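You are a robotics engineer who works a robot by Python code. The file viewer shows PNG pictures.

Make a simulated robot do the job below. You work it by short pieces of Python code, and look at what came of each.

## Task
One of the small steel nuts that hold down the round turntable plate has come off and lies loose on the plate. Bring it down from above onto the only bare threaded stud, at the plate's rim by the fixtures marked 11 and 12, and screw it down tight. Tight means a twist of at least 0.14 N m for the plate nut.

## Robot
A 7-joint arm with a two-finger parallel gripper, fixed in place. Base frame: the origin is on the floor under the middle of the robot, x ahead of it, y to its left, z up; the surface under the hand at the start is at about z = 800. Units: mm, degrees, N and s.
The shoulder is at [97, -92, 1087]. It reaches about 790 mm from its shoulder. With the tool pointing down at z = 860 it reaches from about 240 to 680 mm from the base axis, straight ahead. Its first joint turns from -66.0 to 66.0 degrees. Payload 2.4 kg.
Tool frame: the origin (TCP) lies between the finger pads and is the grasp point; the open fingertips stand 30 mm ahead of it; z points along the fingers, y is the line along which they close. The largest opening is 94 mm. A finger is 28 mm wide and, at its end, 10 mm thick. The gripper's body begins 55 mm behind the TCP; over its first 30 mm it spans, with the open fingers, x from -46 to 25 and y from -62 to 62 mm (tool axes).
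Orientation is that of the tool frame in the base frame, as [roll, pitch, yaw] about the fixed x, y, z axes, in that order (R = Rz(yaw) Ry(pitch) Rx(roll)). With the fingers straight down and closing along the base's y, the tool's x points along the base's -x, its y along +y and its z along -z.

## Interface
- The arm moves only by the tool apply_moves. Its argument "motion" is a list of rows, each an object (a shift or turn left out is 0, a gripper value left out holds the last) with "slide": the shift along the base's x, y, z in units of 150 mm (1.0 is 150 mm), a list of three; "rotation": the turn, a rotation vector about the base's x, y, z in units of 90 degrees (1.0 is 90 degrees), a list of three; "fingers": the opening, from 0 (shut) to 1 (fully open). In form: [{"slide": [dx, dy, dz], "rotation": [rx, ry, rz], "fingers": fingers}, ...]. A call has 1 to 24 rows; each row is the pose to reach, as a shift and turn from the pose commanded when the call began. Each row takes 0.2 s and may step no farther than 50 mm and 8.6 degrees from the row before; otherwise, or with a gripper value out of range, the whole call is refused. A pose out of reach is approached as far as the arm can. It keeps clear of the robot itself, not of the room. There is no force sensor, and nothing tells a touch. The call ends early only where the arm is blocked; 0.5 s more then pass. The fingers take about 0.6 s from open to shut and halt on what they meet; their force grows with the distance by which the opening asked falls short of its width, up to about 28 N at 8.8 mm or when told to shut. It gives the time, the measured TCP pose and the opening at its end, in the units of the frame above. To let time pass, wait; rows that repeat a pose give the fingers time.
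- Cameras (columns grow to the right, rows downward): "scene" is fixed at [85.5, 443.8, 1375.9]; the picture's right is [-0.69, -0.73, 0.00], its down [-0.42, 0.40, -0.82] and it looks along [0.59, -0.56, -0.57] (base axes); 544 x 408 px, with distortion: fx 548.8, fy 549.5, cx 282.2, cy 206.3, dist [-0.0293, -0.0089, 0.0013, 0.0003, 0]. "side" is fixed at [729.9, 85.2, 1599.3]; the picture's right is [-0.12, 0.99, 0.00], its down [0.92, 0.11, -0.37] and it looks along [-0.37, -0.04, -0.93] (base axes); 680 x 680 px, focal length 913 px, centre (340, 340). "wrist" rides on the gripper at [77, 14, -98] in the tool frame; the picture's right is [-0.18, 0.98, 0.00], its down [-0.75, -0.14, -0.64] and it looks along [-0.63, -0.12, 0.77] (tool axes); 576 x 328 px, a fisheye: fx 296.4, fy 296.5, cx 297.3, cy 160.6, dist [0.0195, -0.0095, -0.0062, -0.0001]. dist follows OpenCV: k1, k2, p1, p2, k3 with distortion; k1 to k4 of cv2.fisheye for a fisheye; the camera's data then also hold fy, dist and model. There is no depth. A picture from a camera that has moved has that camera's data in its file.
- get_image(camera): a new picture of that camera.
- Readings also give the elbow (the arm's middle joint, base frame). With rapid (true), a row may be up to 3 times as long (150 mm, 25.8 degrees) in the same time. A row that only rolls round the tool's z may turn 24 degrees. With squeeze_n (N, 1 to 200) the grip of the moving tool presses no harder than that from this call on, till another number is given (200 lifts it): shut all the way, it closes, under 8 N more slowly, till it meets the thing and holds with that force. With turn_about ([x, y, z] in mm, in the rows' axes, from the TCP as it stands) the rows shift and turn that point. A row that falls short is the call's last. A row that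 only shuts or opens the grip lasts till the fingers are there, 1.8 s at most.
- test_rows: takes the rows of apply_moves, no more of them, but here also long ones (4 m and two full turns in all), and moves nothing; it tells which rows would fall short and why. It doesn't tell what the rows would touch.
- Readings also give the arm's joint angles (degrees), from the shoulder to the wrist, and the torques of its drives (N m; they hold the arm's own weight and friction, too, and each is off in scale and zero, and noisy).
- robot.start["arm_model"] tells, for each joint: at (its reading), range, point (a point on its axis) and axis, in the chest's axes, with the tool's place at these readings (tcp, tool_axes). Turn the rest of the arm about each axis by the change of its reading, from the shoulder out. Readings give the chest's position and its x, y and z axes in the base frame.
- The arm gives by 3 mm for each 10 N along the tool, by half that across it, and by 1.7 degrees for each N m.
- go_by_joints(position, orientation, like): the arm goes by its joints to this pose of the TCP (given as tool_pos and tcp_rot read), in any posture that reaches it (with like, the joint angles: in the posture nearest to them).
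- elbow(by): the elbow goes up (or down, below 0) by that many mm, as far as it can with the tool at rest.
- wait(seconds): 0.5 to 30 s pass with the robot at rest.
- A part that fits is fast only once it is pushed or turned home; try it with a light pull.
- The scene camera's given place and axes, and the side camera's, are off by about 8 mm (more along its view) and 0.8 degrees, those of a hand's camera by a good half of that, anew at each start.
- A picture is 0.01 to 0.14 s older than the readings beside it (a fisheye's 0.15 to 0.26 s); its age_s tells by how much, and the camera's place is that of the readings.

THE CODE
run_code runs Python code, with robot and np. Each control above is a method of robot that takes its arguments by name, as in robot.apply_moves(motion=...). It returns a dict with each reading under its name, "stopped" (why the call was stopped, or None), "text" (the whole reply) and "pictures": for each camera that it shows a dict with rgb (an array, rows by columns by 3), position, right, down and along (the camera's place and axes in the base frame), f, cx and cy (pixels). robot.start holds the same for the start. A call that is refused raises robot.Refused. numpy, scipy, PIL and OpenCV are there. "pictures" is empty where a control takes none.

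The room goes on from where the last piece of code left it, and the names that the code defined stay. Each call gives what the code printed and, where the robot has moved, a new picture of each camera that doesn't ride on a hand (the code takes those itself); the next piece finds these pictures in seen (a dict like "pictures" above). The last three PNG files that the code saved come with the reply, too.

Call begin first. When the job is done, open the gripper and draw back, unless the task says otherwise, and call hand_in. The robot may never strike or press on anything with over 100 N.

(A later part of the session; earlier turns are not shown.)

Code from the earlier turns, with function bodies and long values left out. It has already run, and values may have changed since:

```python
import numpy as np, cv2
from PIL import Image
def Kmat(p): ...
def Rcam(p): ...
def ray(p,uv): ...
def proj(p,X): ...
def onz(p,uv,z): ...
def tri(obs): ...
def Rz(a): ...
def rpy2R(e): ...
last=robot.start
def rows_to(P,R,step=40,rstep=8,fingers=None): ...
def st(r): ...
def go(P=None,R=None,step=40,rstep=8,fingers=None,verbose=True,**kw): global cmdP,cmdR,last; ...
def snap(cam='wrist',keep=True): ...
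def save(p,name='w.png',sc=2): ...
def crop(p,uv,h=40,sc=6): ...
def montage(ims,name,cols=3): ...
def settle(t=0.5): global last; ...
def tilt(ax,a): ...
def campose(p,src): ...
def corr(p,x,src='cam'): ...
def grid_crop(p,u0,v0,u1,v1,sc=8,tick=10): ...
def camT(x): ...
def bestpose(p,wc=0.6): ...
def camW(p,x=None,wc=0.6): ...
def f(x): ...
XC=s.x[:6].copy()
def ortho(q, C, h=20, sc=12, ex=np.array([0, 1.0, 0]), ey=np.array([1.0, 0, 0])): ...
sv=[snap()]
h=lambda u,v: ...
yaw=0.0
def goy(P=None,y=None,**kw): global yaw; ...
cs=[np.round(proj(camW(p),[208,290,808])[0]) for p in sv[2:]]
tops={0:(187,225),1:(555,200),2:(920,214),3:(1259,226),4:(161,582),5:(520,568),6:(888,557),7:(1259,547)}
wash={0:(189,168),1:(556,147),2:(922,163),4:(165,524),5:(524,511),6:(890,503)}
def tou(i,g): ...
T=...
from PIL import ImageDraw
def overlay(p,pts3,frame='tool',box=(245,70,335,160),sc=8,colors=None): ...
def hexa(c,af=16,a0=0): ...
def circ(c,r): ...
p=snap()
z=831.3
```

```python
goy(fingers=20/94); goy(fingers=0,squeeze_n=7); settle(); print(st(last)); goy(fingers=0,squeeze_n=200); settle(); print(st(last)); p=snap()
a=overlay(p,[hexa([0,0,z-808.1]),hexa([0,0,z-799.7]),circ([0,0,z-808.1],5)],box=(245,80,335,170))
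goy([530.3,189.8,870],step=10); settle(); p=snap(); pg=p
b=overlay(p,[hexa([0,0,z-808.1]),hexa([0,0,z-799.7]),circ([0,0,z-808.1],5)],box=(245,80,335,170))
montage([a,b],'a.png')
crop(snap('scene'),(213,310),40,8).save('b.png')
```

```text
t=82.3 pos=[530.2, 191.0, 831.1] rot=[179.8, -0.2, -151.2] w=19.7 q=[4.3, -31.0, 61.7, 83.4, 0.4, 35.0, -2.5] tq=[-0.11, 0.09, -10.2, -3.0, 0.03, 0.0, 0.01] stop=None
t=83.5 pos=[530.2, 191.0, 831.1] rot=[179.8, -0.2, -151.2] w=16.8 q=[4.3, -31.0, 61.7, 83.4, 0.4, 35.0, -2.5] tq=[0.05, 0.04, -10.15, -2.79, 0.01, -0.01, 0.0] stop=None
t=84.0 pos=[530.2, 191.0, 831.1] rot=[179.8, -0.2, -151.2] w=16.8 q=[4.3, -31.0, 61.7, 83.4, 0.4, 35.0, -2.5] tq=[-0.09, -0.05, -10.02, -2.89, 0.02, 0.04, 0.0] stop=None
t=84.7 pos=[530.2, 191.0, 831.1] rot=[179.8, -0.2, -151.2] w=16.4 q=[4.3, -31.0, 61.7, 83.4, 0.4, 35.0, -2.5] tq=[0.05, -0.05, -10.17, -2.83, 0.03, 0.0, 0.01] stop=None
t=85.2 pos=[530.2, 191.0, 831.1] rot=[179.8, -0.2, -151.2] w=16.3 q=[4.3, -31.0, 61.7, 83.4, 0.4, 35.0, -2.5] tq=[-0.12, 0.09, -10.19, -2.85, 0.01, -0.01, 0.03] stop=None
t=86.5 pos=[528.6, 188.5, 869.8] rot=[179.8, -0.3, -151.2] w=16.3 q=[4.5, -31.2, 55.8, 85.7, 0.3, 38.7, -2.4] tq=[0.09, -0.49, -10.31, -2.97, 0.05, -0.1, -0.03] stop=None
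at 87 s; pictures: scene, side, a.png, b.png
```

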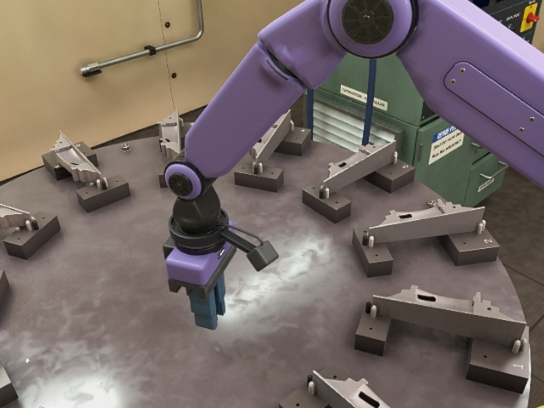

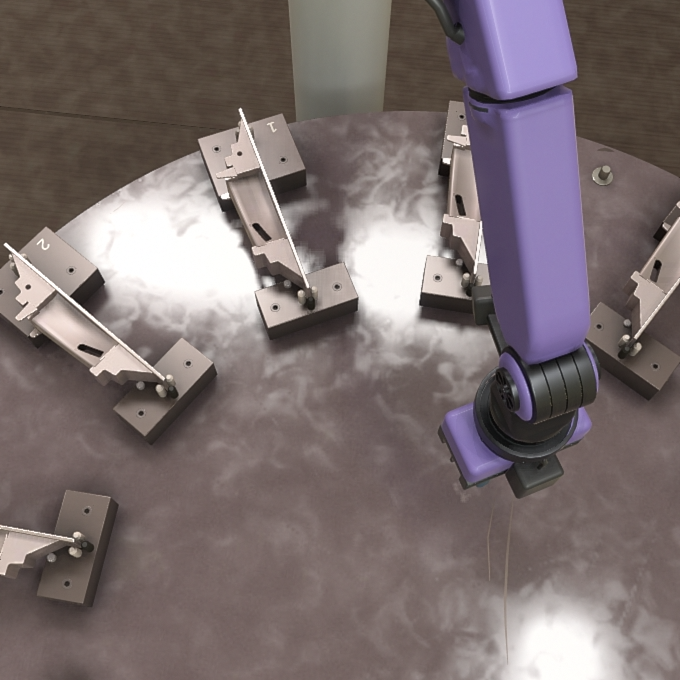

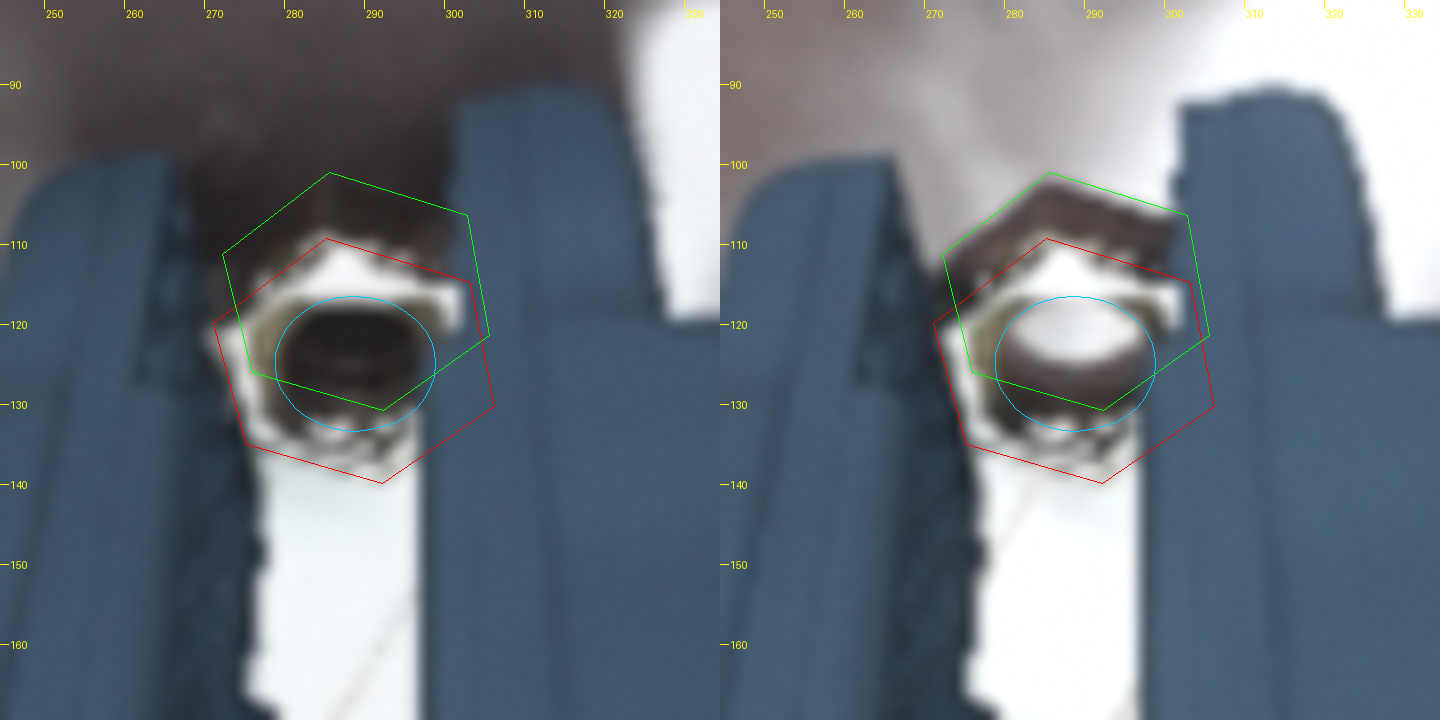

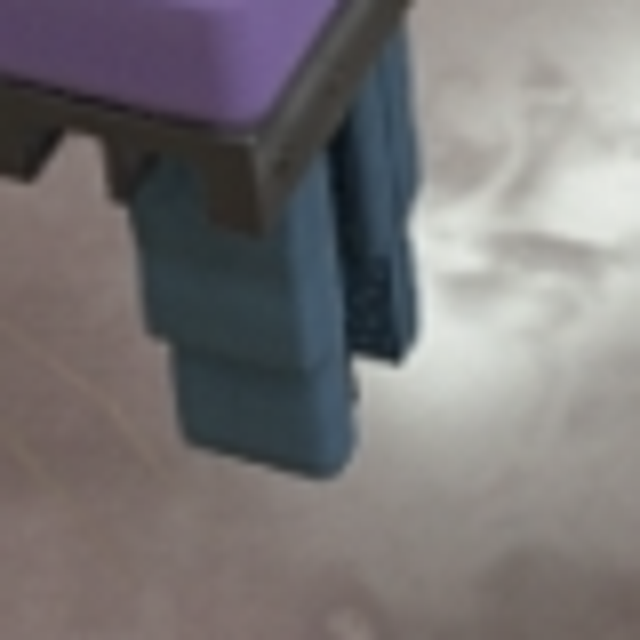

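```python
goy([530.3,189.8,960],verbose=False)
goy([209.8,290.8,960],100,step=30)
r=goy([209.8,290.8,900],100,step=20); print(r['text'])
r=robot.elbow(by=-30); last=r; print(r['text'])
p=snap(); overlay(p,[hexa([0,0,23.2],17),hexa([0,0,31.4],17),circ([0,0,23.2],5)],box=(245,60,335,150)).save('a.png')
```

```text
t=90.9 pos=[208.9, 290.8, 959.6] rot=[179.8, 0.0, -79.8] w=16.3 q=[-5.5, -69.3, 22.1, 128.7, 0.4, 29.3, -25.8] tq=[-0.3, 0.22, -5.84, -2.88, 0.09, -0.02, -0.01] stop=None
t=92.0 pos=[208.9, 289.7, 899.8] rot=[179.7, 0.1, -79.9] w=16.3 q=[-5.4, -69.3, 33.7, 129.2, 0.7, 17.1, -26.1] tq=[0.22, -0.16, -6.62, -1.67, -0.01, -0.1, 0.04] stop=None
clock: 92.0
tool_pos: [208.9, 289.7, 899.8]
tcp_rot: [179.7, 0.1, -79.9]
width: 16.3
joint angles: [-5.4, -69.3, 33.7, 129.2, 0.7, 17.1, -26.1]
joint torques: [0.22, -0.16, -6.62, -1.67, -0.01, -0.1, 0.04]
elbow: [184.1, 188.4, 1346.4]
joints allow a turn about the tool's z of: [200.0, -140.0]
chest position: [0.2, 0.3, 1119.5]
chest axes: [[1.0, 0.0, 0.0], [0.0, 1.0, 0.0], [0.0, 0.0, 1.0]]
clock: 93.3
tool_pos: [209.0, 289.8, 899.8]
tcp_rot: [179.7, 0.0, -79.9]
width: 16.3
joint angles: [25.1, -100.8, 40.6, 111.7, 0.4, 27.8, -24.6]
joint torques: [-0.52, 0.35, -8.44, -2.07, 0.1, -0.08, -0.05]
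elbow: [173.1, 146.9, 1323.7]
chest position: [0.2, 0.3, 1119.5]
chest axes: [[1.0, 0.0, 0.0], [0.0, 1.0, 0.0], [0.0, 0.0, 1.0]]
at 93 s; pictures: scene, side, a.png
```

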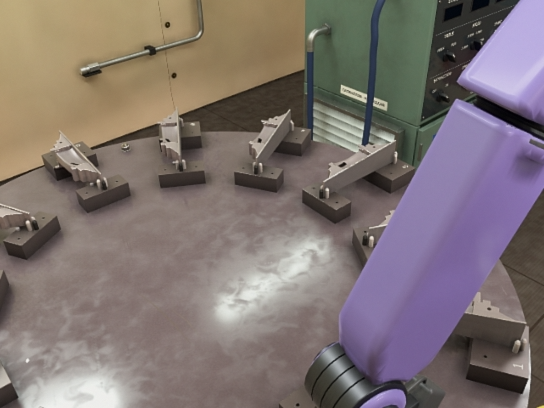

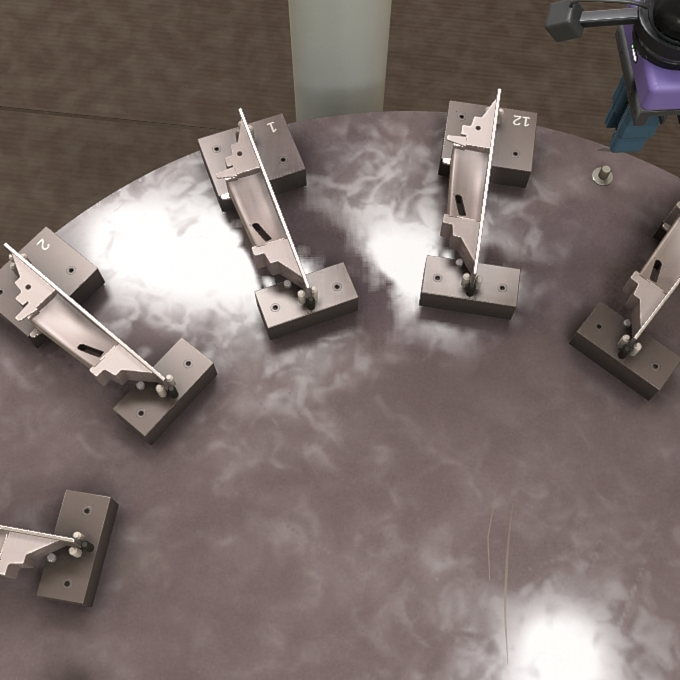

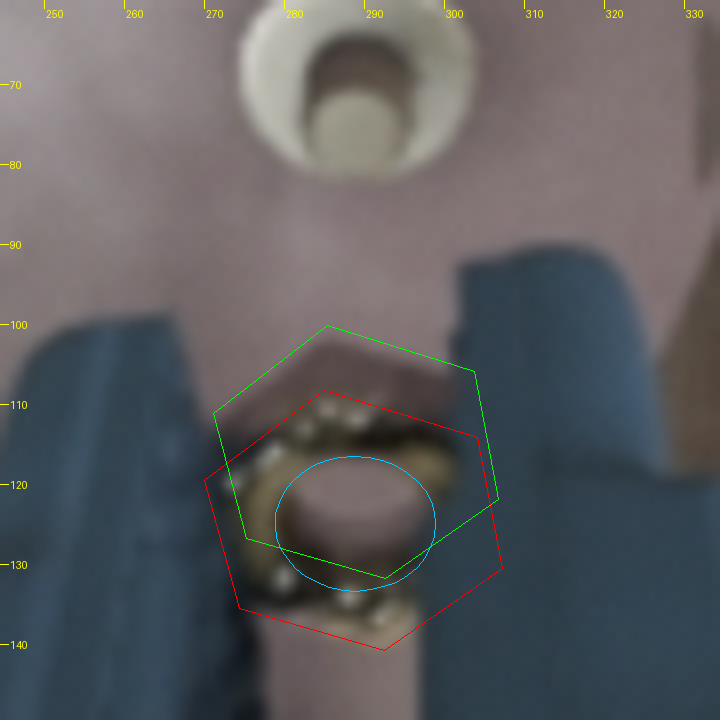

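```python
sv2=[]
for y in [100,0,-80,60,140,180,225]:
    goy([209.8,290.8,875],y); settle(); sv2.append(snap())
ims=[overlay(p,[circ([209.8,290.8,814.3],4),circ([209.8,290.8,801.3],10)],frame='world',box=(268,62,313,107)) for p in sv2]
montage(ims,'c.png',4)
```

```text
t=94.0 pos=[208.9, 291.8, 875.0] rot=[179.7, 0.1, -79.9] w=16.3 q=[26.7, -102.3, 45.2, 109.9, 0.5, 24.8, -25.0] tq=[-0.42, 0.37, -8.65, -2.43, 0.1, 0.0, -0.04] stop=None
t=97.4 pos=[209.0, 291.4, 874.9] rot=[-180.0, 0.1, 179.9] w=16.3 q=[28.6, -104.1, 45.6, 108.9, 0.0, 25.5, 75.6] tq=[0.06, 0.0, -8.4, -2.43, 0.01, -0.04, 0.02] stop=None
t=100.3 pos=[209.5, 291.2, 875.3] rot=[-179.7, -0.1, 99.9] w=16.3 q=[33.6, -108.5, 47.0, 105.5, 0.4, 27.6, 154.6] tq=[-0.29, 0.07, -8.48, -2.64, -0.02, -0.03, 0.04] stop=None
t=104.7 pos=[208.9, 290.5, 875.6] rot=[179.8, 0.1, -119.8] w=16.3 q=[26.0, -101.8, 45.1, 110.4, 0.1, 24.4, 15.4] tq=[-0.21, 0.25, -8.72, -2.13, -0.06, -0.02, -0.01] stop=None
t=107.7 pos=[209.3, 290.5, 876.1] rot=[179.8, 0.2, -39.9] w=16.3 q=[25.8, -101.4, 45.0, 110.4, 0.5, 24.7, -64.9] tq=[-0.29, 0.02, -8.62, -2.05, -0.06, 0.1, -0.04] stop=None
t=109.9 pos=[208.8, 292.7, 877.0] rot=[-179.9, -0.1, 0.3] w=16.3 q=[23.3, -99.2, 44.5, 112.0, -0.1, 23.4, -104.3] tq=[-0.43, 0.29, -8.48, -2.24, -0.04, -0.02, -0.03] stop=None
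t=111.9 pos=[208.7, 292.6, 876.7] rot=[180.0, 0.1, 45.0] w=16.3 q=[23.3, -99.2, 44.5, 112.0, -0.1, 23.5, -149.0] tq=[-0.39, 0.48, -8.38, -2.06, 0.02, -0.1, -0.01] stop=None
at 112 s; pictures: scene, side, c.png
```

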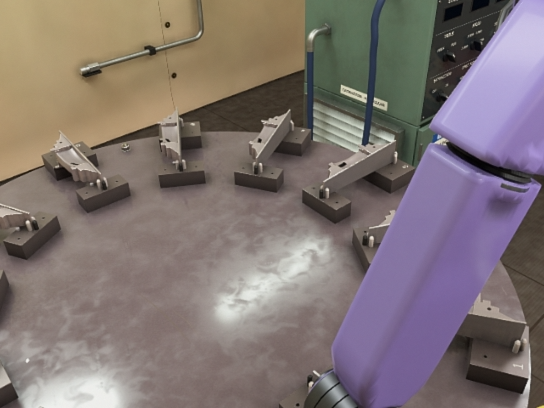

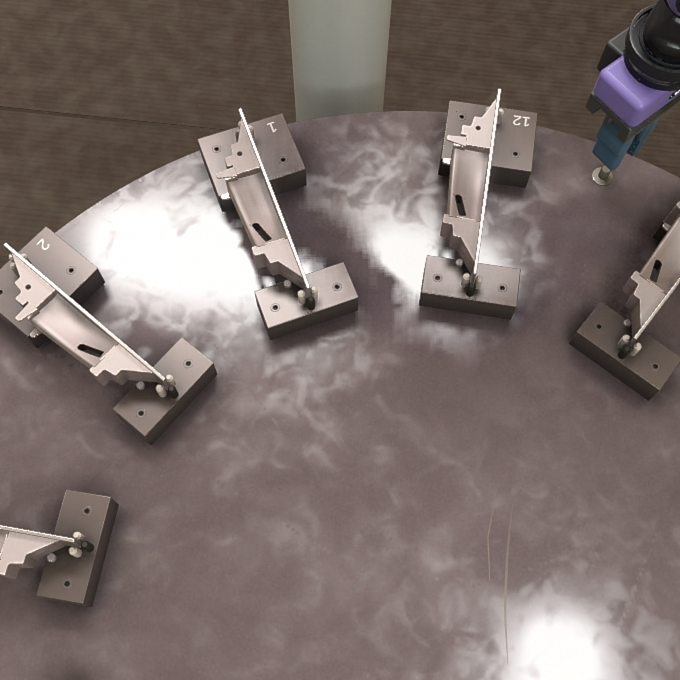

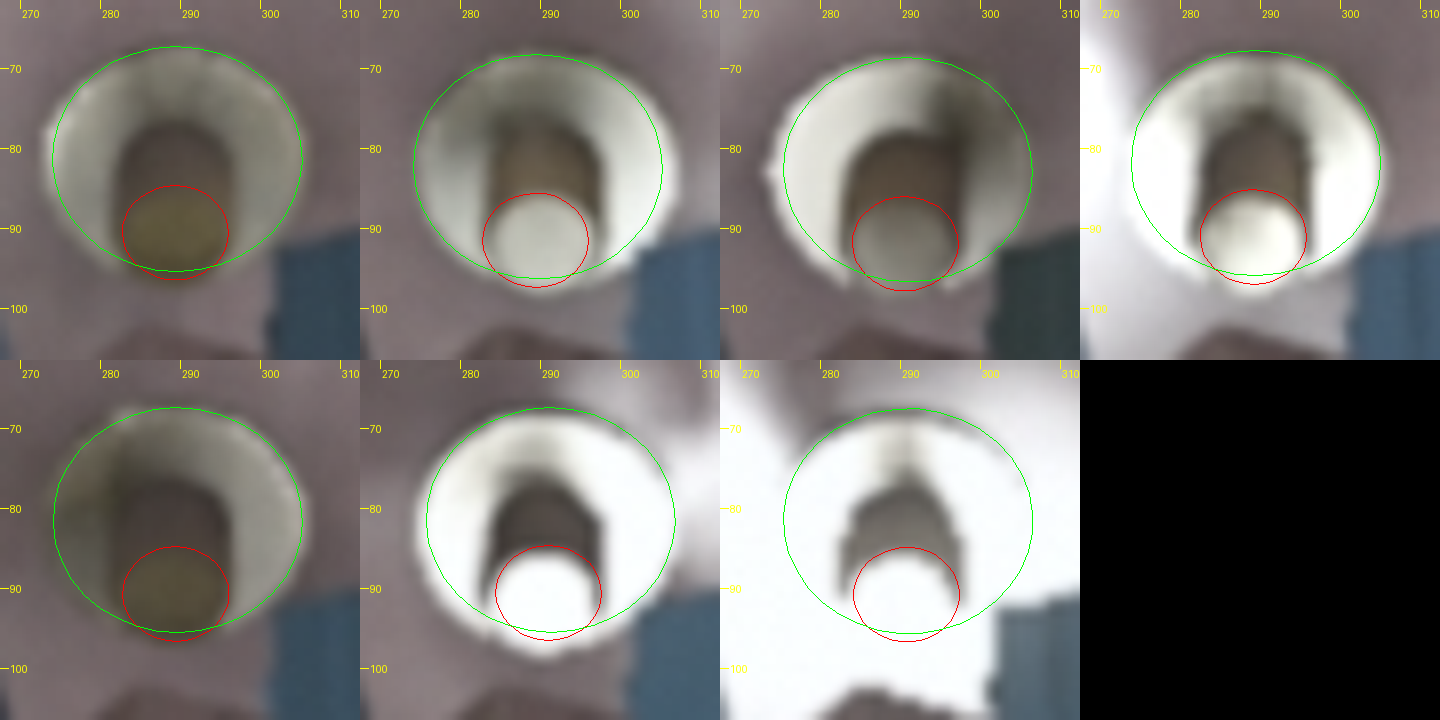

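```python
SX,SY=209.8,290.8
goy([SX,SY,860],230,step=8); goy([SX,SY,852],step=4)
ims=[]
def avg_tq(n=3):
    t=[]
    for i in range(n): t.append(settle()['joint torques'])
    return np.mean(t,0)
def look(z=None,box=(260,85,315,145),sc=6):
    p=snap(); return grid_crop(p,*box,sc)
for z in [850,848,847,846,845,844]:
    goy([SX,SY,z],step=1,verbose=False); t=avg_tq(2); print(z,last['tool_pos'],last['tcp_rot'],last['width'],t); ims.append(look())
    if t[2]>-6.5: break
montage(ims,'c.png',3)
```

```text
t=113.1 pos=[209.6, 290.5, 860.6] rot=[-180.0, 0.0, 50.0] w=16.3 q=[22.8, -98.8, 47.0, 111.6, -0.1, 21.4, -153.9] tq=[-0.04, 0.02, -8.55, -1.75, 0.02, -0.05, -0.03] stop=None
t=114.0 pos=[209.2, 291.1, 852.1] rot=[179.9, 0.0, 49.9] w=16.3 q=[22.6, -98.7, 48.4, 111.3, -0.1, 20.3, -153.7] tq=[0.35, 0.13, -8.67, -1.89, -0.01, -0.12, -0.05] stop=None
850 [209.2, 290.1, 851.1] [179.9, 0.0, 49.9] 16.3 [ 0.07 -0.06 -8.53 -2.    0.01 -0.03  0.01]
848 [207.4, 289.9, 848.2] [179.9, 0.0, 49.9] 16.3 [ 0.03 -0.03 -8.53 -2.13  0.01 -0.04  0.01]
847 [210.5, 291.5, 846.6] [179.9, 0.0, 49.9] 16.3 [-0.04  0.02 -8.57 -2.04  0.01 -0.04  0.02]
846 [209.0, 291.1, 846.8] [179.9, 0.0, 49.9] 16.3 [-0.1   0.04 -8.61 -2.04  0.03 -0.03  0.01]
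845 [208.8, 292.1, 844.1] [179.9, 0.0, 49.9] 16.3 [-0.07  0.1  -8.5  -2.02  0.01 -0.04 -0.01]
844 [210.2, 290.9, 844.0] [179.9, 0.0, 49.9] 16.3 [ 0.    0.06 -8.54 -1.94  0.01 -0.04  0.01]
at 123 s; pictures: scene, side, c.png
```

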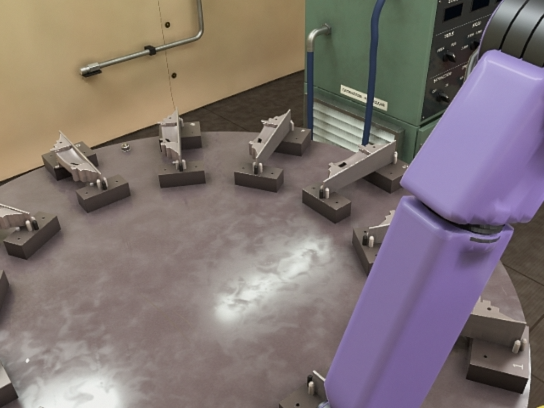

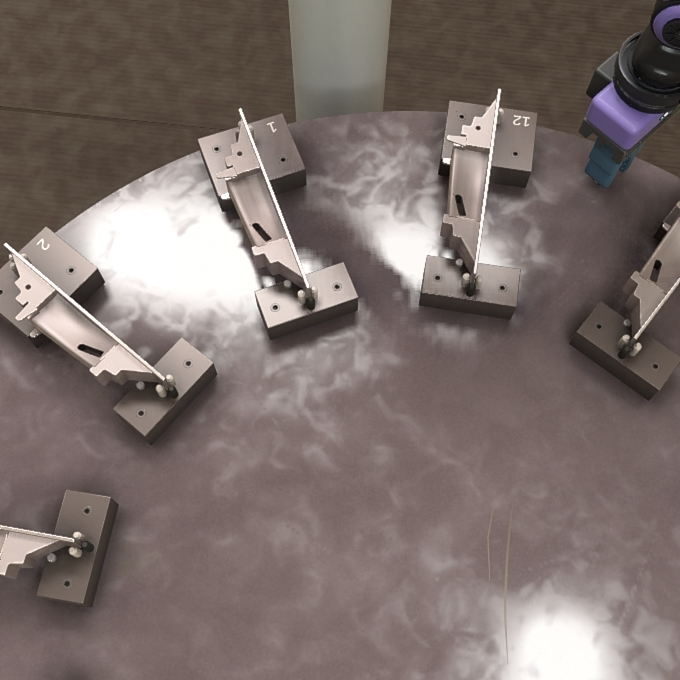

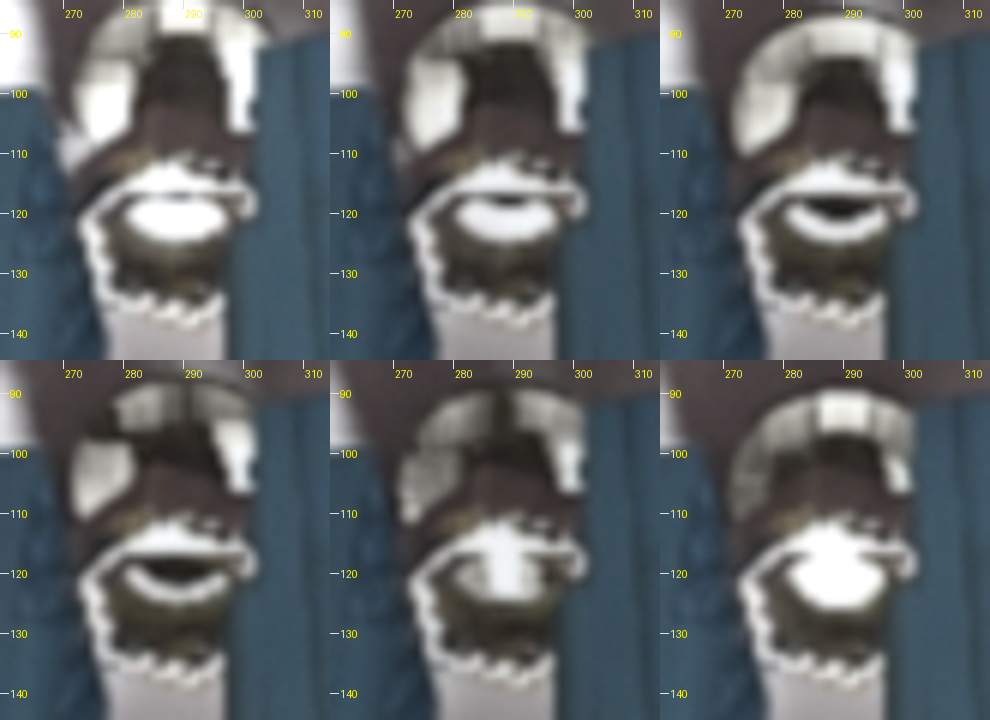

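```python
ims=[]
for z in [843.3,842.6,841.9,841.2,840.5,839.8]:
    goy([SX,SY,z],step=1,verbose=False); t=avg_tq(2); print(z,last['tool_pos'],last['tcp_rot'],last['width'],t); ims.append(look())
    if t[2]>-7.3: break
montage(ims,'c.png',3)
```

```text
843.3 [210.2, 290.9, 844.0] [179.9, 0.0, 49.9] 16.3 [-0.06  0.03 -8.67 -1.94 -0.01 -0.04 -0.01]
842.6 [209.4, 290.9, 843.2] [179.9, 0.0, 49.9] 16.3 [ 0.04 -0.02 -8.61 -1.89  0.01 -0.04 -0.01]
841.9 [209.4, 290.9, 843.2] [179.9, 0.0, 49.9] 16.3 [-0.03  0.04 -8.63 -2.01  0.01 -0.04  0.01]
841.2 [210.3, 290.8, 842.1] [179.9, 0.0, 49.9] 16.3 [ 0.07 -0.01 -8.52 -1.92  0.01 -0.04  0.01]
840.5 [209.9, 290.5, 841.5] [179.9, 0.0, 49.9] 16.3 [-0.05 -0.04 -8.54 -1.96  0.   -0.04  0.01]
839.8 [209.9, 290.5, 841.5] [179.9, 0.0, 49.9] 16.3 [-0.05  0.01 -8.61 -1.98  0.01 -0.06  0.01]
at 132 s; pictures: scene, side, c.png
```

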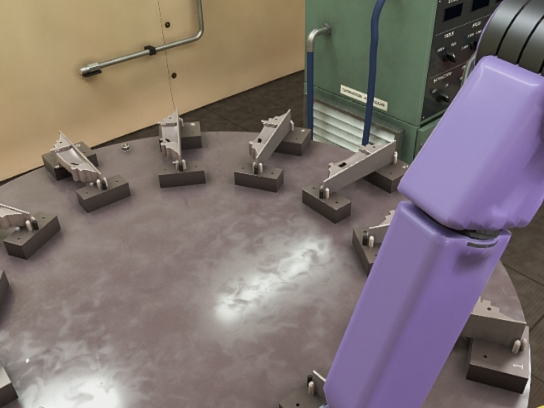

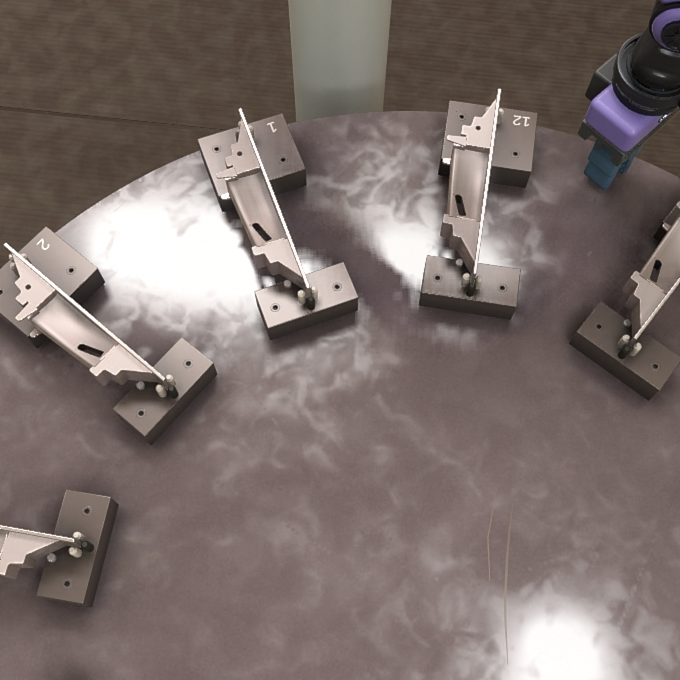

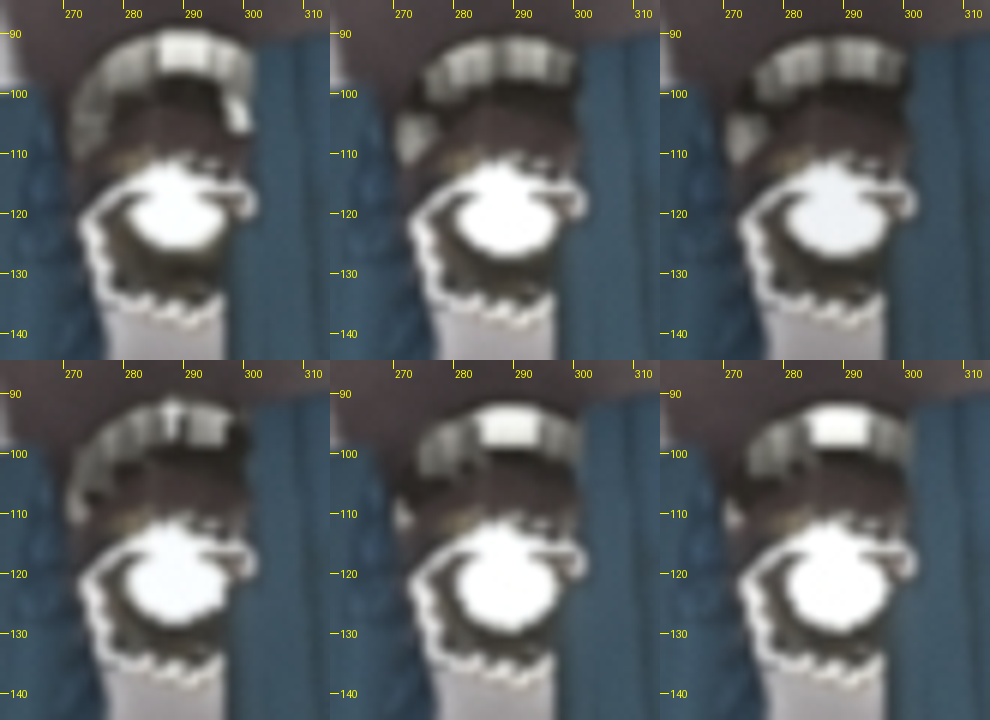

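```python
ims=[]
for z in [838.7,837.6,836.5]:
    goy([SX,SY,z],step=2,verbose=False); t=avg_tq(2); print(z,last['tool_pos'],last['tcp_rot'],last['width'],t); ims.append(look())
    if t[2]>-7.6: break
montage(ims,'c.png',3)
```

```text
838.7 [208.6, 291.5, 840.3] [179.9, 0.1, 49.9] 16.4 [-0.21  0.03 -8.07 -2.3  -0.01 -0.28  0.03]
837.6 [208.6, 291.5, 840.3] [179.9, 0.0, 49.9] 16.4 [-0.07  0.09 -7.7  -2.01  0.03 -0.24  0.03]
836.5 [208.6, 291.5, 840.3] [179.9, 0.0, 49.9] 16.4 [-0.39  0.13 -5.97 -1.83  0.01 -0.43  0.01]
at 136 s; pictures: scene, side, c.png
```

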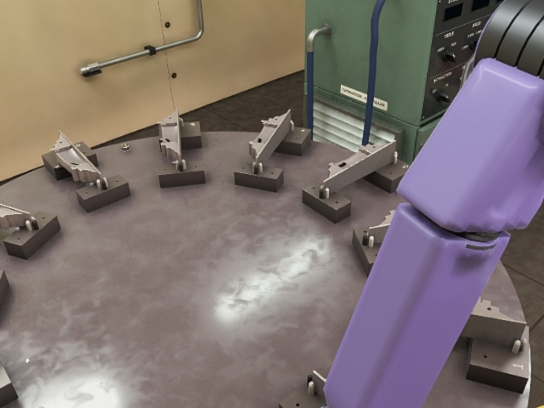

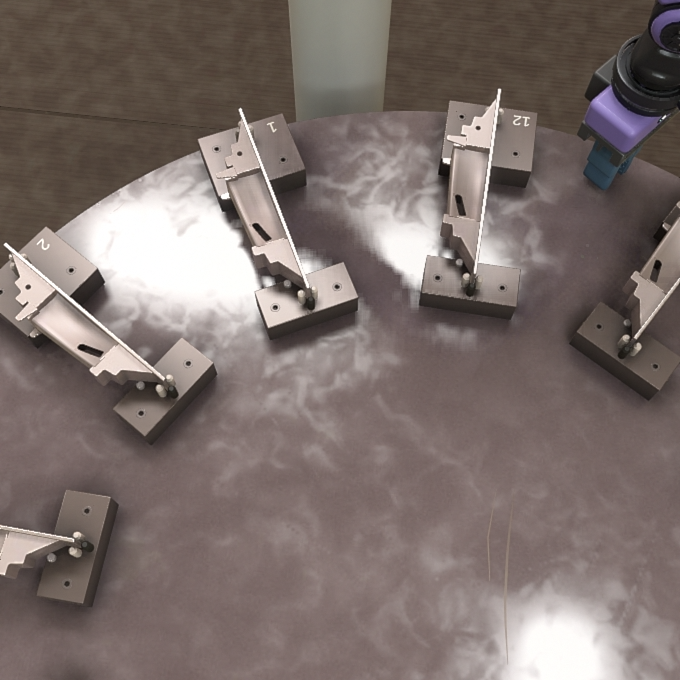

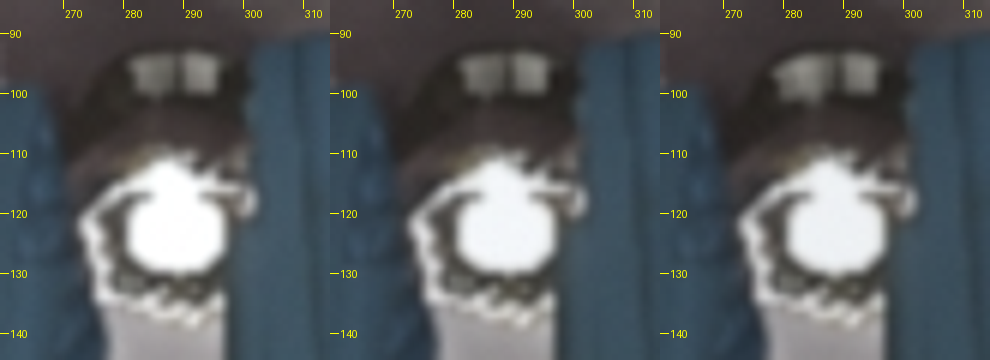

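```python
ims=[]
z=836.8
for k in range(5):
    z-=0.2
    r=goy([SX,SY,z],yaw-60,rstep=7.5,verbose=False); t=avg_tq(1); print(round(yaw),round(z,2),last['tool_pos'],last['tcp_rot'],last['width'],r['joint torques'],t,r['stopped']); ims.append(look())
    if abs(t[6])>0.15 or r['stopped']: break
montage(ims,'c.png',3)
```

```text
170 836.6 [208.5, 291.6, 840.0] [179.9, 0.0, -9.9] 16.4 [-0.44, 0.38, -7.28, -2.13, 0.0, -0.45, 0.06] [ 0.03  0.25 -7.21 -2.05  0.   -0.42  0.02] None
110 836.4 [208.7, 291.7, 839.8] [180.0, 0.0, -69.7] 16.4 [-0.24, 0.3, -7.03, -1.9, 0.03, -0.34, 0.09] [-0.07  0.13 -6.97 -2.12 -0.01 -0.37  0.01] None
50 836.2 [208.8, 289.8, 838.9] [179.9, -0.1, -129.8] 16.4 [-0.02, 0.37, -6.87, -1.85, 0.02, -0.36, 0.04] [ 0.01  0.38 -6.87 -1.95  0.   -0.34  0.03] None
-10 836.0 [208.9, 289.6, 838.7] [179.9, -0.1, 170.1] 16.4 [0.04, 0.33, -7.28, -2.43, -0.02, -0.48, 0.07] [ 0.03  0.32 -7.1  -2.31 -0.02 -0.46  0.01] None
-70 835.8 [208.8, 289.5, 838.4] [-180.0, 0.0, 110.2] 16.4 [-0.02, -0.1, -7.24, -2.44, 0.0, -0.38, 0.05] [-0.34  0.12 -7.43 -2.45  0.05 -0.42  0.03] None
at 148 s; pictures: scene, side, c.png
```

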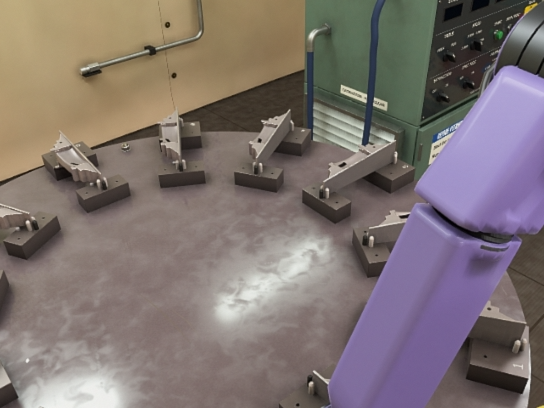

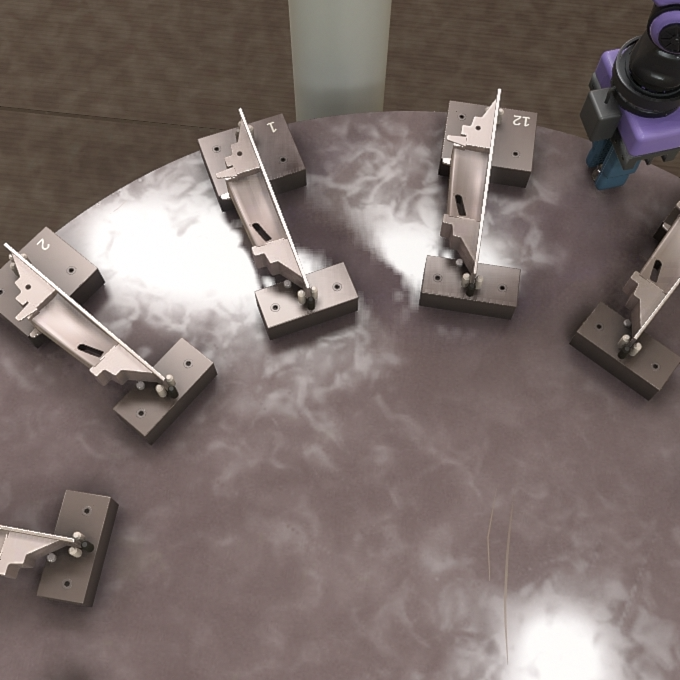

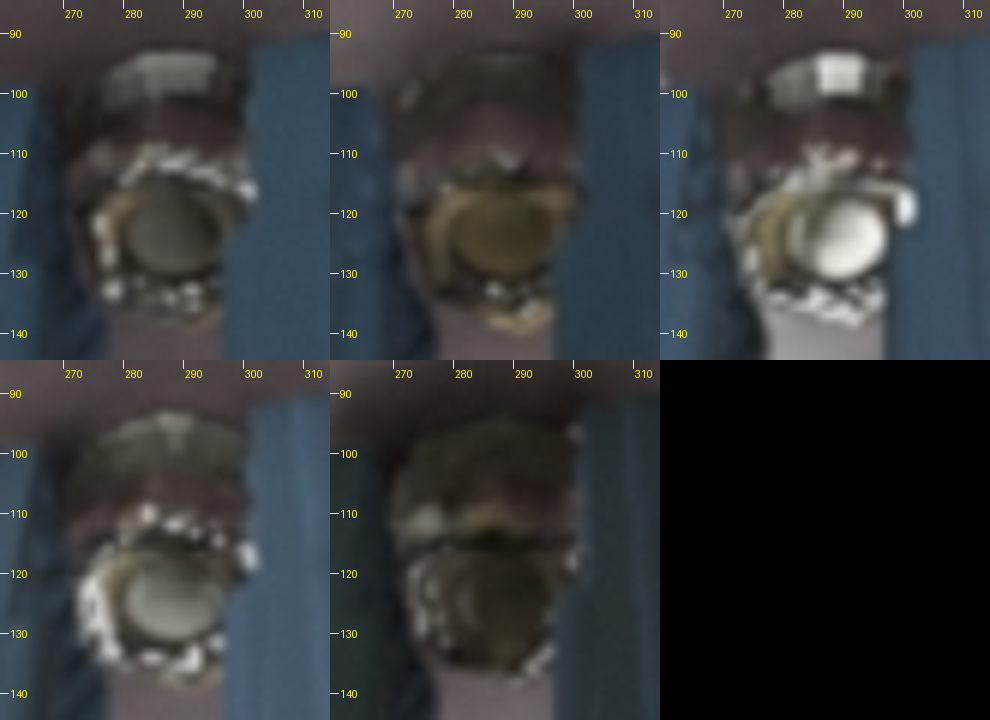

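```python
for z in [838.0,840.0]:
    goy([SX,SY,z],step=2,verbose=False); t=avg_tq(2); print(z,last['tool_pos'],last['width'],t)
goy([SX,SY,837.7],step=2,verbose=False); t=avg_tq(2); print(last['tool_pos'],last['width'],t)
ims=[look()]
goy(fingers=30/94); t=avg_tq(2); print(last['tool_pos'],last['width'],t); ims.append(look())
montage(ims,'c.png',3)
```

```text
838.0 [208.8, 289.5, 838.4] 16.4 [-0.11  0.02 -9.   -2.37  0.04 -0.08  0.03]
840.0 [208.8, 289.5, 838.4] 16.4 [  0.04   0.12 -11.18  -2.78   0.04   0.08   0.03]
[208.8, 289.5, 838.4] 16.4 [-0.05  0.1  -9.2  -2.4   0.04 -0.14  0.03]
t=153.2 pos=[208.8, 289.6, 838.5] rot=[-180.0, 0.0, 110.2] w=30.0 q=[31.6, -106.8, 52.7, 105.1, 0.1, 22.1, 144.8] tq=[0.05, 0.08, -8.83, -2.27, 0.02, -0.04, 0.01] stop=None
[208.8, 289.5, 838.4] 30.0 [-0.01  0.07 -8.88 -2.19  0.01 -0.03  0.01]
at 154 s; pictures: scene, side, c.png
```

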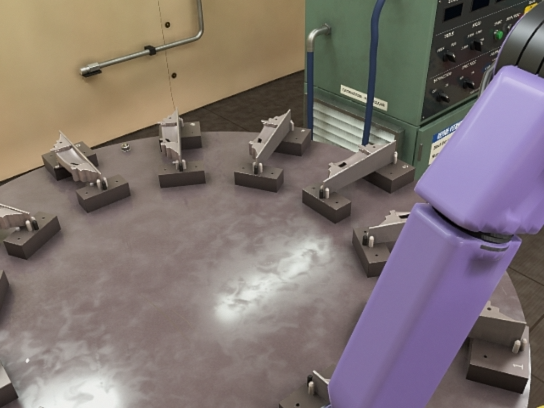

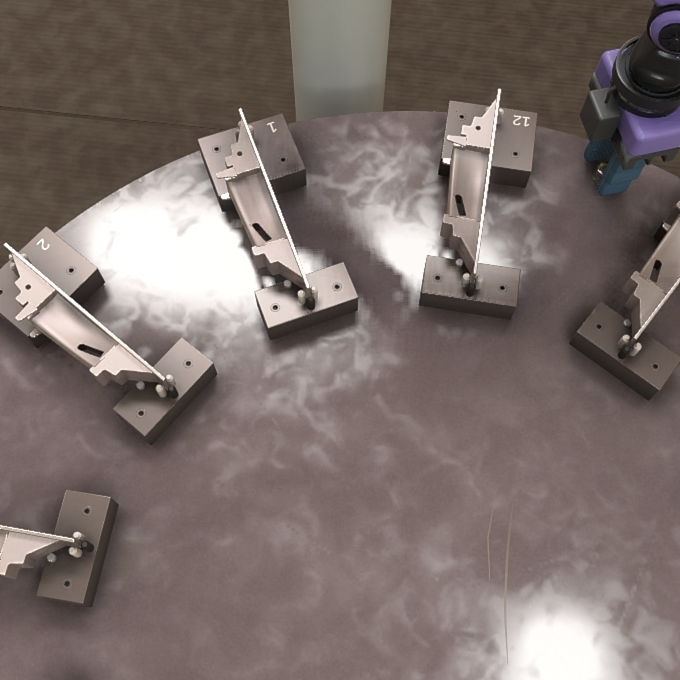

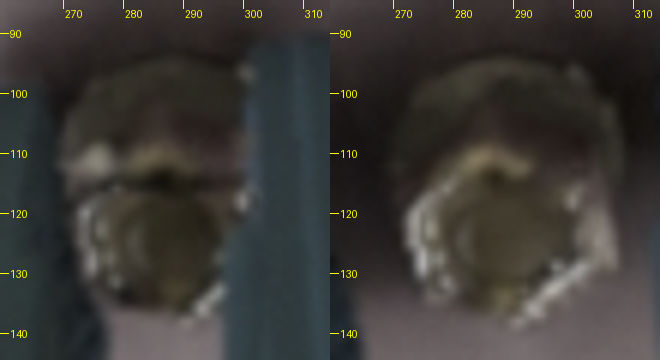

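```python
zn=837.5; total=300; log=[]
def stroke(deg=300,stepdeg=30,lim=0.12,press=0.7,y0=230,regrip=True):
    global zn,total
    ims=[]
    if regrip:
        goy([SX,SY,zn],fingers=30/94,verbose=False)
        goy([SX,SY,zn],y0,rstep=20,verbose=False) if False else goy([SX,SY,zn],y0,verbose=False)
        settle(); ims.append(look())
        goy(fingers=21/94,verbose=False); goy(fingers=0,squeeze_n=7,verbose=False); goy(fingers=0,squeeze_n=200,verbose=False); t=avg_tq(1)
        print('grip',last['tool_pos'],last['width'],t,last['joint angles']); ims.append(look())
    hit=False
    for k in range(int(deg//stepdeg)):
        zn-=1.5*stepdeg/360
        r=goy([SX,SY,zn-press],yaw-stepdeg,rstep=7.5,verbose=False); total+=stepdeg; t=avg_tq(1)
        print(total,round(yaw),round(zn,2),last['tool_pos'],last['tcp_rot'][2],last['width'],r['joint torques'][6],t,r['stopped'])
        log.append((total,r['joint torques'][6],t[6],last['width']))
        if abs(t[6])>lim or r['stopped'] or last['width']>16.9: hit=True; break
    ims.append(look())
    return hit,ims
hit,ims=stroke()
if not hit:
    hit,i2=stroke(); ims+=i2
montage(ims,'c.png',3)
```

```text
grip [208.8, 291.5, 836.5] 16.2 [ 0.1  -0.07 -8.59 -1.79  0.03 -0.05 -0.01] [22.7, -98.6, 51.1, 110.4, 0.1, 18.7, -154.3]
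330 200 837.38 [208.7, 291.6, 836.4] 19.9 16.2 0.05 [ 0.    0.22 -7.59 -1.68  0.02 -0.09  0.03] None
360 170 837.25 [208.7, 291.7, 836.3] -10.2 16.2 0.06 [-0.03  0.07 -7.72 -1.73  0.01 -0.11  0.03] None
390 140 837.12 [208.8, 291.8, 836.2] -40.1 16.2 0.09 [ 0.11  0.28 -7.7  -1.8  -0.01 -0.12  0.02] None
420 110 837.0 [208.9, 291.9, 836.0] -70.1 16.2 0.06 [-0.16 -0.34 -7.03 -0.76 -0.01  0.31  0.07] None
450 80 836.88 [210.1, 291.1, 837.9] -99.6 16.2 0.05 [ 0.01 -0.02 -8.44 -1.83 -0.03  0.11  0.  ] None
480 50 836.75 [210.2, 291.1, 837.8] -129.9 16.2 -0.03 [-0.25 -0.51 -7.25 -0.87  0.14  0.33  0.04] None
510 20 836.62 [210.3, 291.0, 837.6] -160.0 16.2 0.05 [-0.21 -0.34 -7.06 -0.75  0.17  0.44  0.02] None
540 -10 836.5 [210.3, 290.8, 837.5] 170.1 16.2 0.04 [-0.27 -0.24 -7.95 -2.14  0.09 -0.12  0.02] None
570 -40 836.38 [210.3, 290.8, 837.4] 139.9 16.2 0.05 [-1.05 -1.04 -8.09 -2.19  0.28 -0.28  0.01] None
600 -70 836.25 [209.1, 289.9, 836.1] 110.0 16.2 0.06 [-0.17 -0.1  -8.98 -2.01  0.06 -0.01  0.01] None
grip [209.5, 290.6, 836.3] 16.1 [ 0.06  0.08 -8.57 -1.88  0.01 -0.06  0.02] [22.5, -98.5, 51.2, 110.4, -0.5, 18.6, -153.6]
630 200 836.12 [207.5, 290.9, 837.6] 20.0 16.1 0.05 [ 0.05  0.1  -7.63 -1.58  0.02 -0.1   0.02] None
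660 170 836.0 [207.6, 291.0, 837.4] -10.0 16.1 0.05 [-0.02  0.28 -7.62 -1.68  0.   -0.1   0.04] None
690 140 835.88 [207.6, 291.0, 837.3] -39.9 16.1 0.06 [ 0.15  0.14 -7.65 -1.79 -0.02 -0.13  0.05] None
720 110 835.75 [207.7, 291.0, 837.2] -69.9 16.1 0.06 [ 0.1   0.25 -7.48 -1.83 -0.01 -0.09  0.03] None
750 80 835.62 [207.7, 290.9, 837.1] -99.9 16.1 0.06 [-0.13 -0.27 -7.06 -0.72  0.08  0.39  0.02] None
780 50 835.5 [209.1, 290.6, 836.9] -130.1 16.1 0.05 [-0.1   0.07 -7.52 -1.56  0.03 -0.07  0.02] None
810 20 835.38 [209.1, 290.5, 836.8] -160.3 16.1 0.03 [ 0.02  0.14 -7.77 -1.86  0.02 -0.08  0.03] None
840 -10 835.25 [209.2, 290.5, 836.7] 169.9 16.1 0.05 [ 0.2   0.25 -7.86 -1.76  0.02 -0.12  0.04] None
870 -40 835.12 [209.1, 290.4, 836.6] 140.1 16.1 0.02 [ 0.04  0.09 -8.88 -2.08 -0.08  0.02  0.03] None
900 -70 835.0 [209.1, 290.3, 836.4] 110.2 16.1 0.08 [ 0.05  0.11 -8.93 -2.11  0.02 -0.05  0.  ] None
at 212 s; pictures: scene, side, c.png
```

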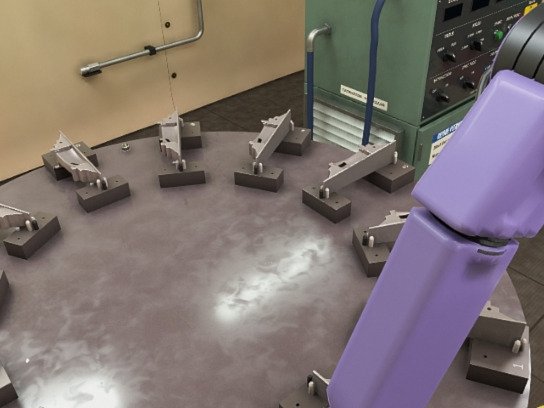

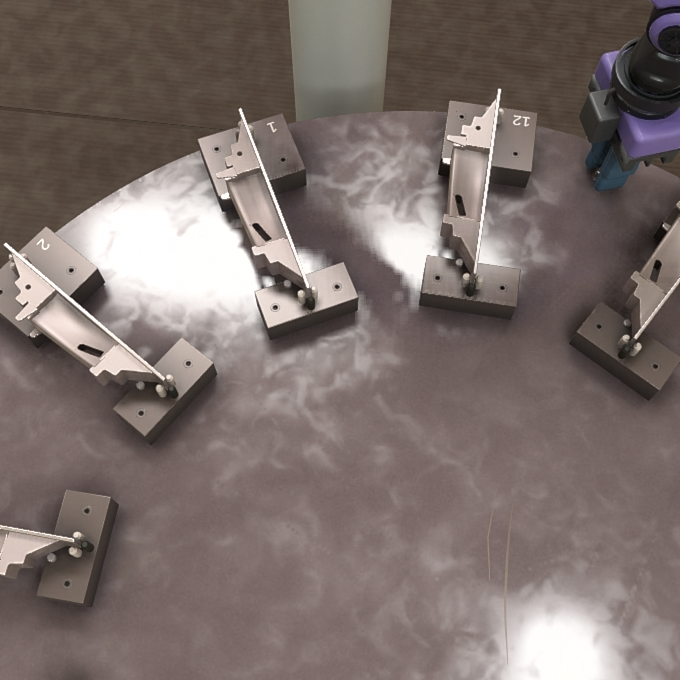

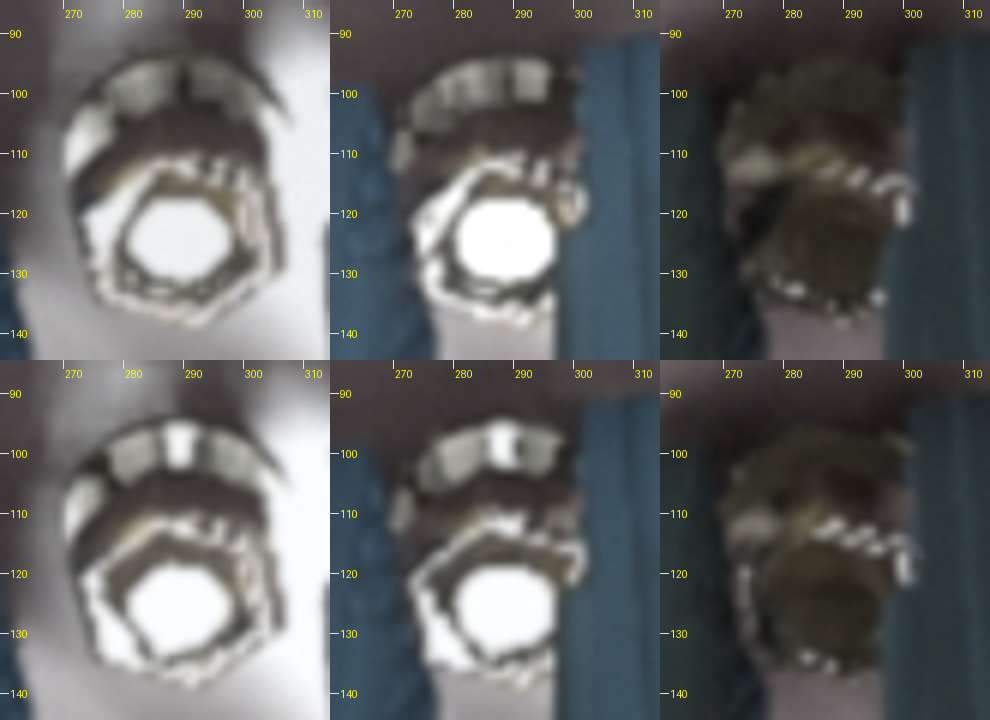

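```python
hit,ims=stroke(stepdeg=15,lim=0.11)
montage(ims,'c.png',3)
```

```text
grip [209.4, 290.4, 836.4] 16.2 [ 0.    0.09 -8.4  -1.91  0.04 -0.06  0.  ] [20.7, -96.8, 51.0, 111.7, -0.2, 17.2, -153.9]
915 215 834.94 [209.4, 290.4, 836.3] 35.2 16.2 0.07 [-0.11  0.04 -7.59 -1.81  0.03 -0.16  0.02] None
930 200 834.88 [209.4, 290.4, 836.3] 20.0 16.2 0.05 [-0.17 -0.13 -7.68 -1.87  0.04 -0.15  0.04] None
945 185 834.81 [209.4, 290.4, 836.2] 4.8 16.2 0.07 [-0.3   0.   -7.55 -1.71  0.04 -0.11  0.01] None
960 170 834.75 [209.4, 290.5, 836.2] -10.1 16.2 0.04 [-0.14  0.03 -7.73 -1.68  0.04 -0.14  0.01] None
975 155 834.69 [209.4, 290.5, 836.1] -25.1 16.2 0.07 [-0.22 -0.09 -7.41 -1.52  0.04  0.    0.03] None
990 140 834.62 [209.4, 290.5, 836.0] -39.9 16.2 0.07 [-0.16 -0.09 -7.46 -1.42  0.05 -0.01  0.02] None
1005 125 834.56 [209.4, 290.5, 836.0] -55.0 16.2 0.06 [ 0.    0.03 -7.38 -1.5   0.04  0.01  0.03] None
1020 110 834.5 [209.4, 290.6, 835.9] -69.9 16.2 0.05 [-0.12 -0.11 -7.36 -1.44  0.07 -0.03  0.02] None
1035 95 834.44 [209.0, 291.3, 834.3] -85.0 16.2 0.06 [-0.18 -0.18 -7.46 -1.6   0.06  0.01  0.02] None
1050 80 834.38 [209.1, 291.3, 834.3] -100.2 16.2 0.04 [-0.26  0.03 -7.7  -1.81  0.04 -0.13  0.01] None
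1065 65 834.31 [209.0, 291.2, 834.2] -115.0 16.2 0.06 [-0.32 -0.73 -7.41 -0.93  0.08  0.26  0.08] None
1080 50 834.25 [209.1, 291.2, 834.1] -130.0 16.2 0.05 [-0.21 -0.05 -7.66 -1.74  0.07 -0.11  0.03] None
1095 35 834.19 [209.1, 291.2, 834.1] -144.9 16.2 0.05 [-0.33 -0.18 -7.64 -1.77  0.07 -0.09  0.02] None
1110 20 834.12 [209.1, 291.2, 834.0] -160.0 16.2 0.08 [-0.22 -0.21 -7.79 -1.81  0.07 -0.03  0.03] None
1125 5 834.06 [209.1, 291.2, 833.9] -174.8 16.2 0.06 [-0.09 -0.22 -7.81 -1.83  0.06 -0.05  0.04] None
1140 -10 834.0 [209.1, 291.2, 833.9] 170.0 16.2 0.06 [-0.22 -0.13 -7.83 -1.75  0.06 -0.08  0.04] None
1155 -25 833.94 [209.1, 291.2, 833.8] 154.9 16.2 0.05 [-0.1  -0.11 -7.76 -1.82  0.07 -0.07  0.01] None
1170 -40 833.88 [209.8, 290.7, 834.7] 140.0 16.2 0.03 [ 0.14  0.14 -7.77 -1.58 -0.01 -0.02  0.01] None
1185 -55 833.81 [209.8, 290.7, 834.7] 124.7 16.2 0.05 [ 0.07  0.21 -7.74 -1.84  0.02 -0.05  0.02] None
1200 -70 833.75 [209.8, 290.7, 834.6] 109.7 16.2 0.06 [ 0.19  0.1  -7.69 -1.7  -0.01 -0.05  0.05] None
at 250 s; pictures: scene, side, c.png
```

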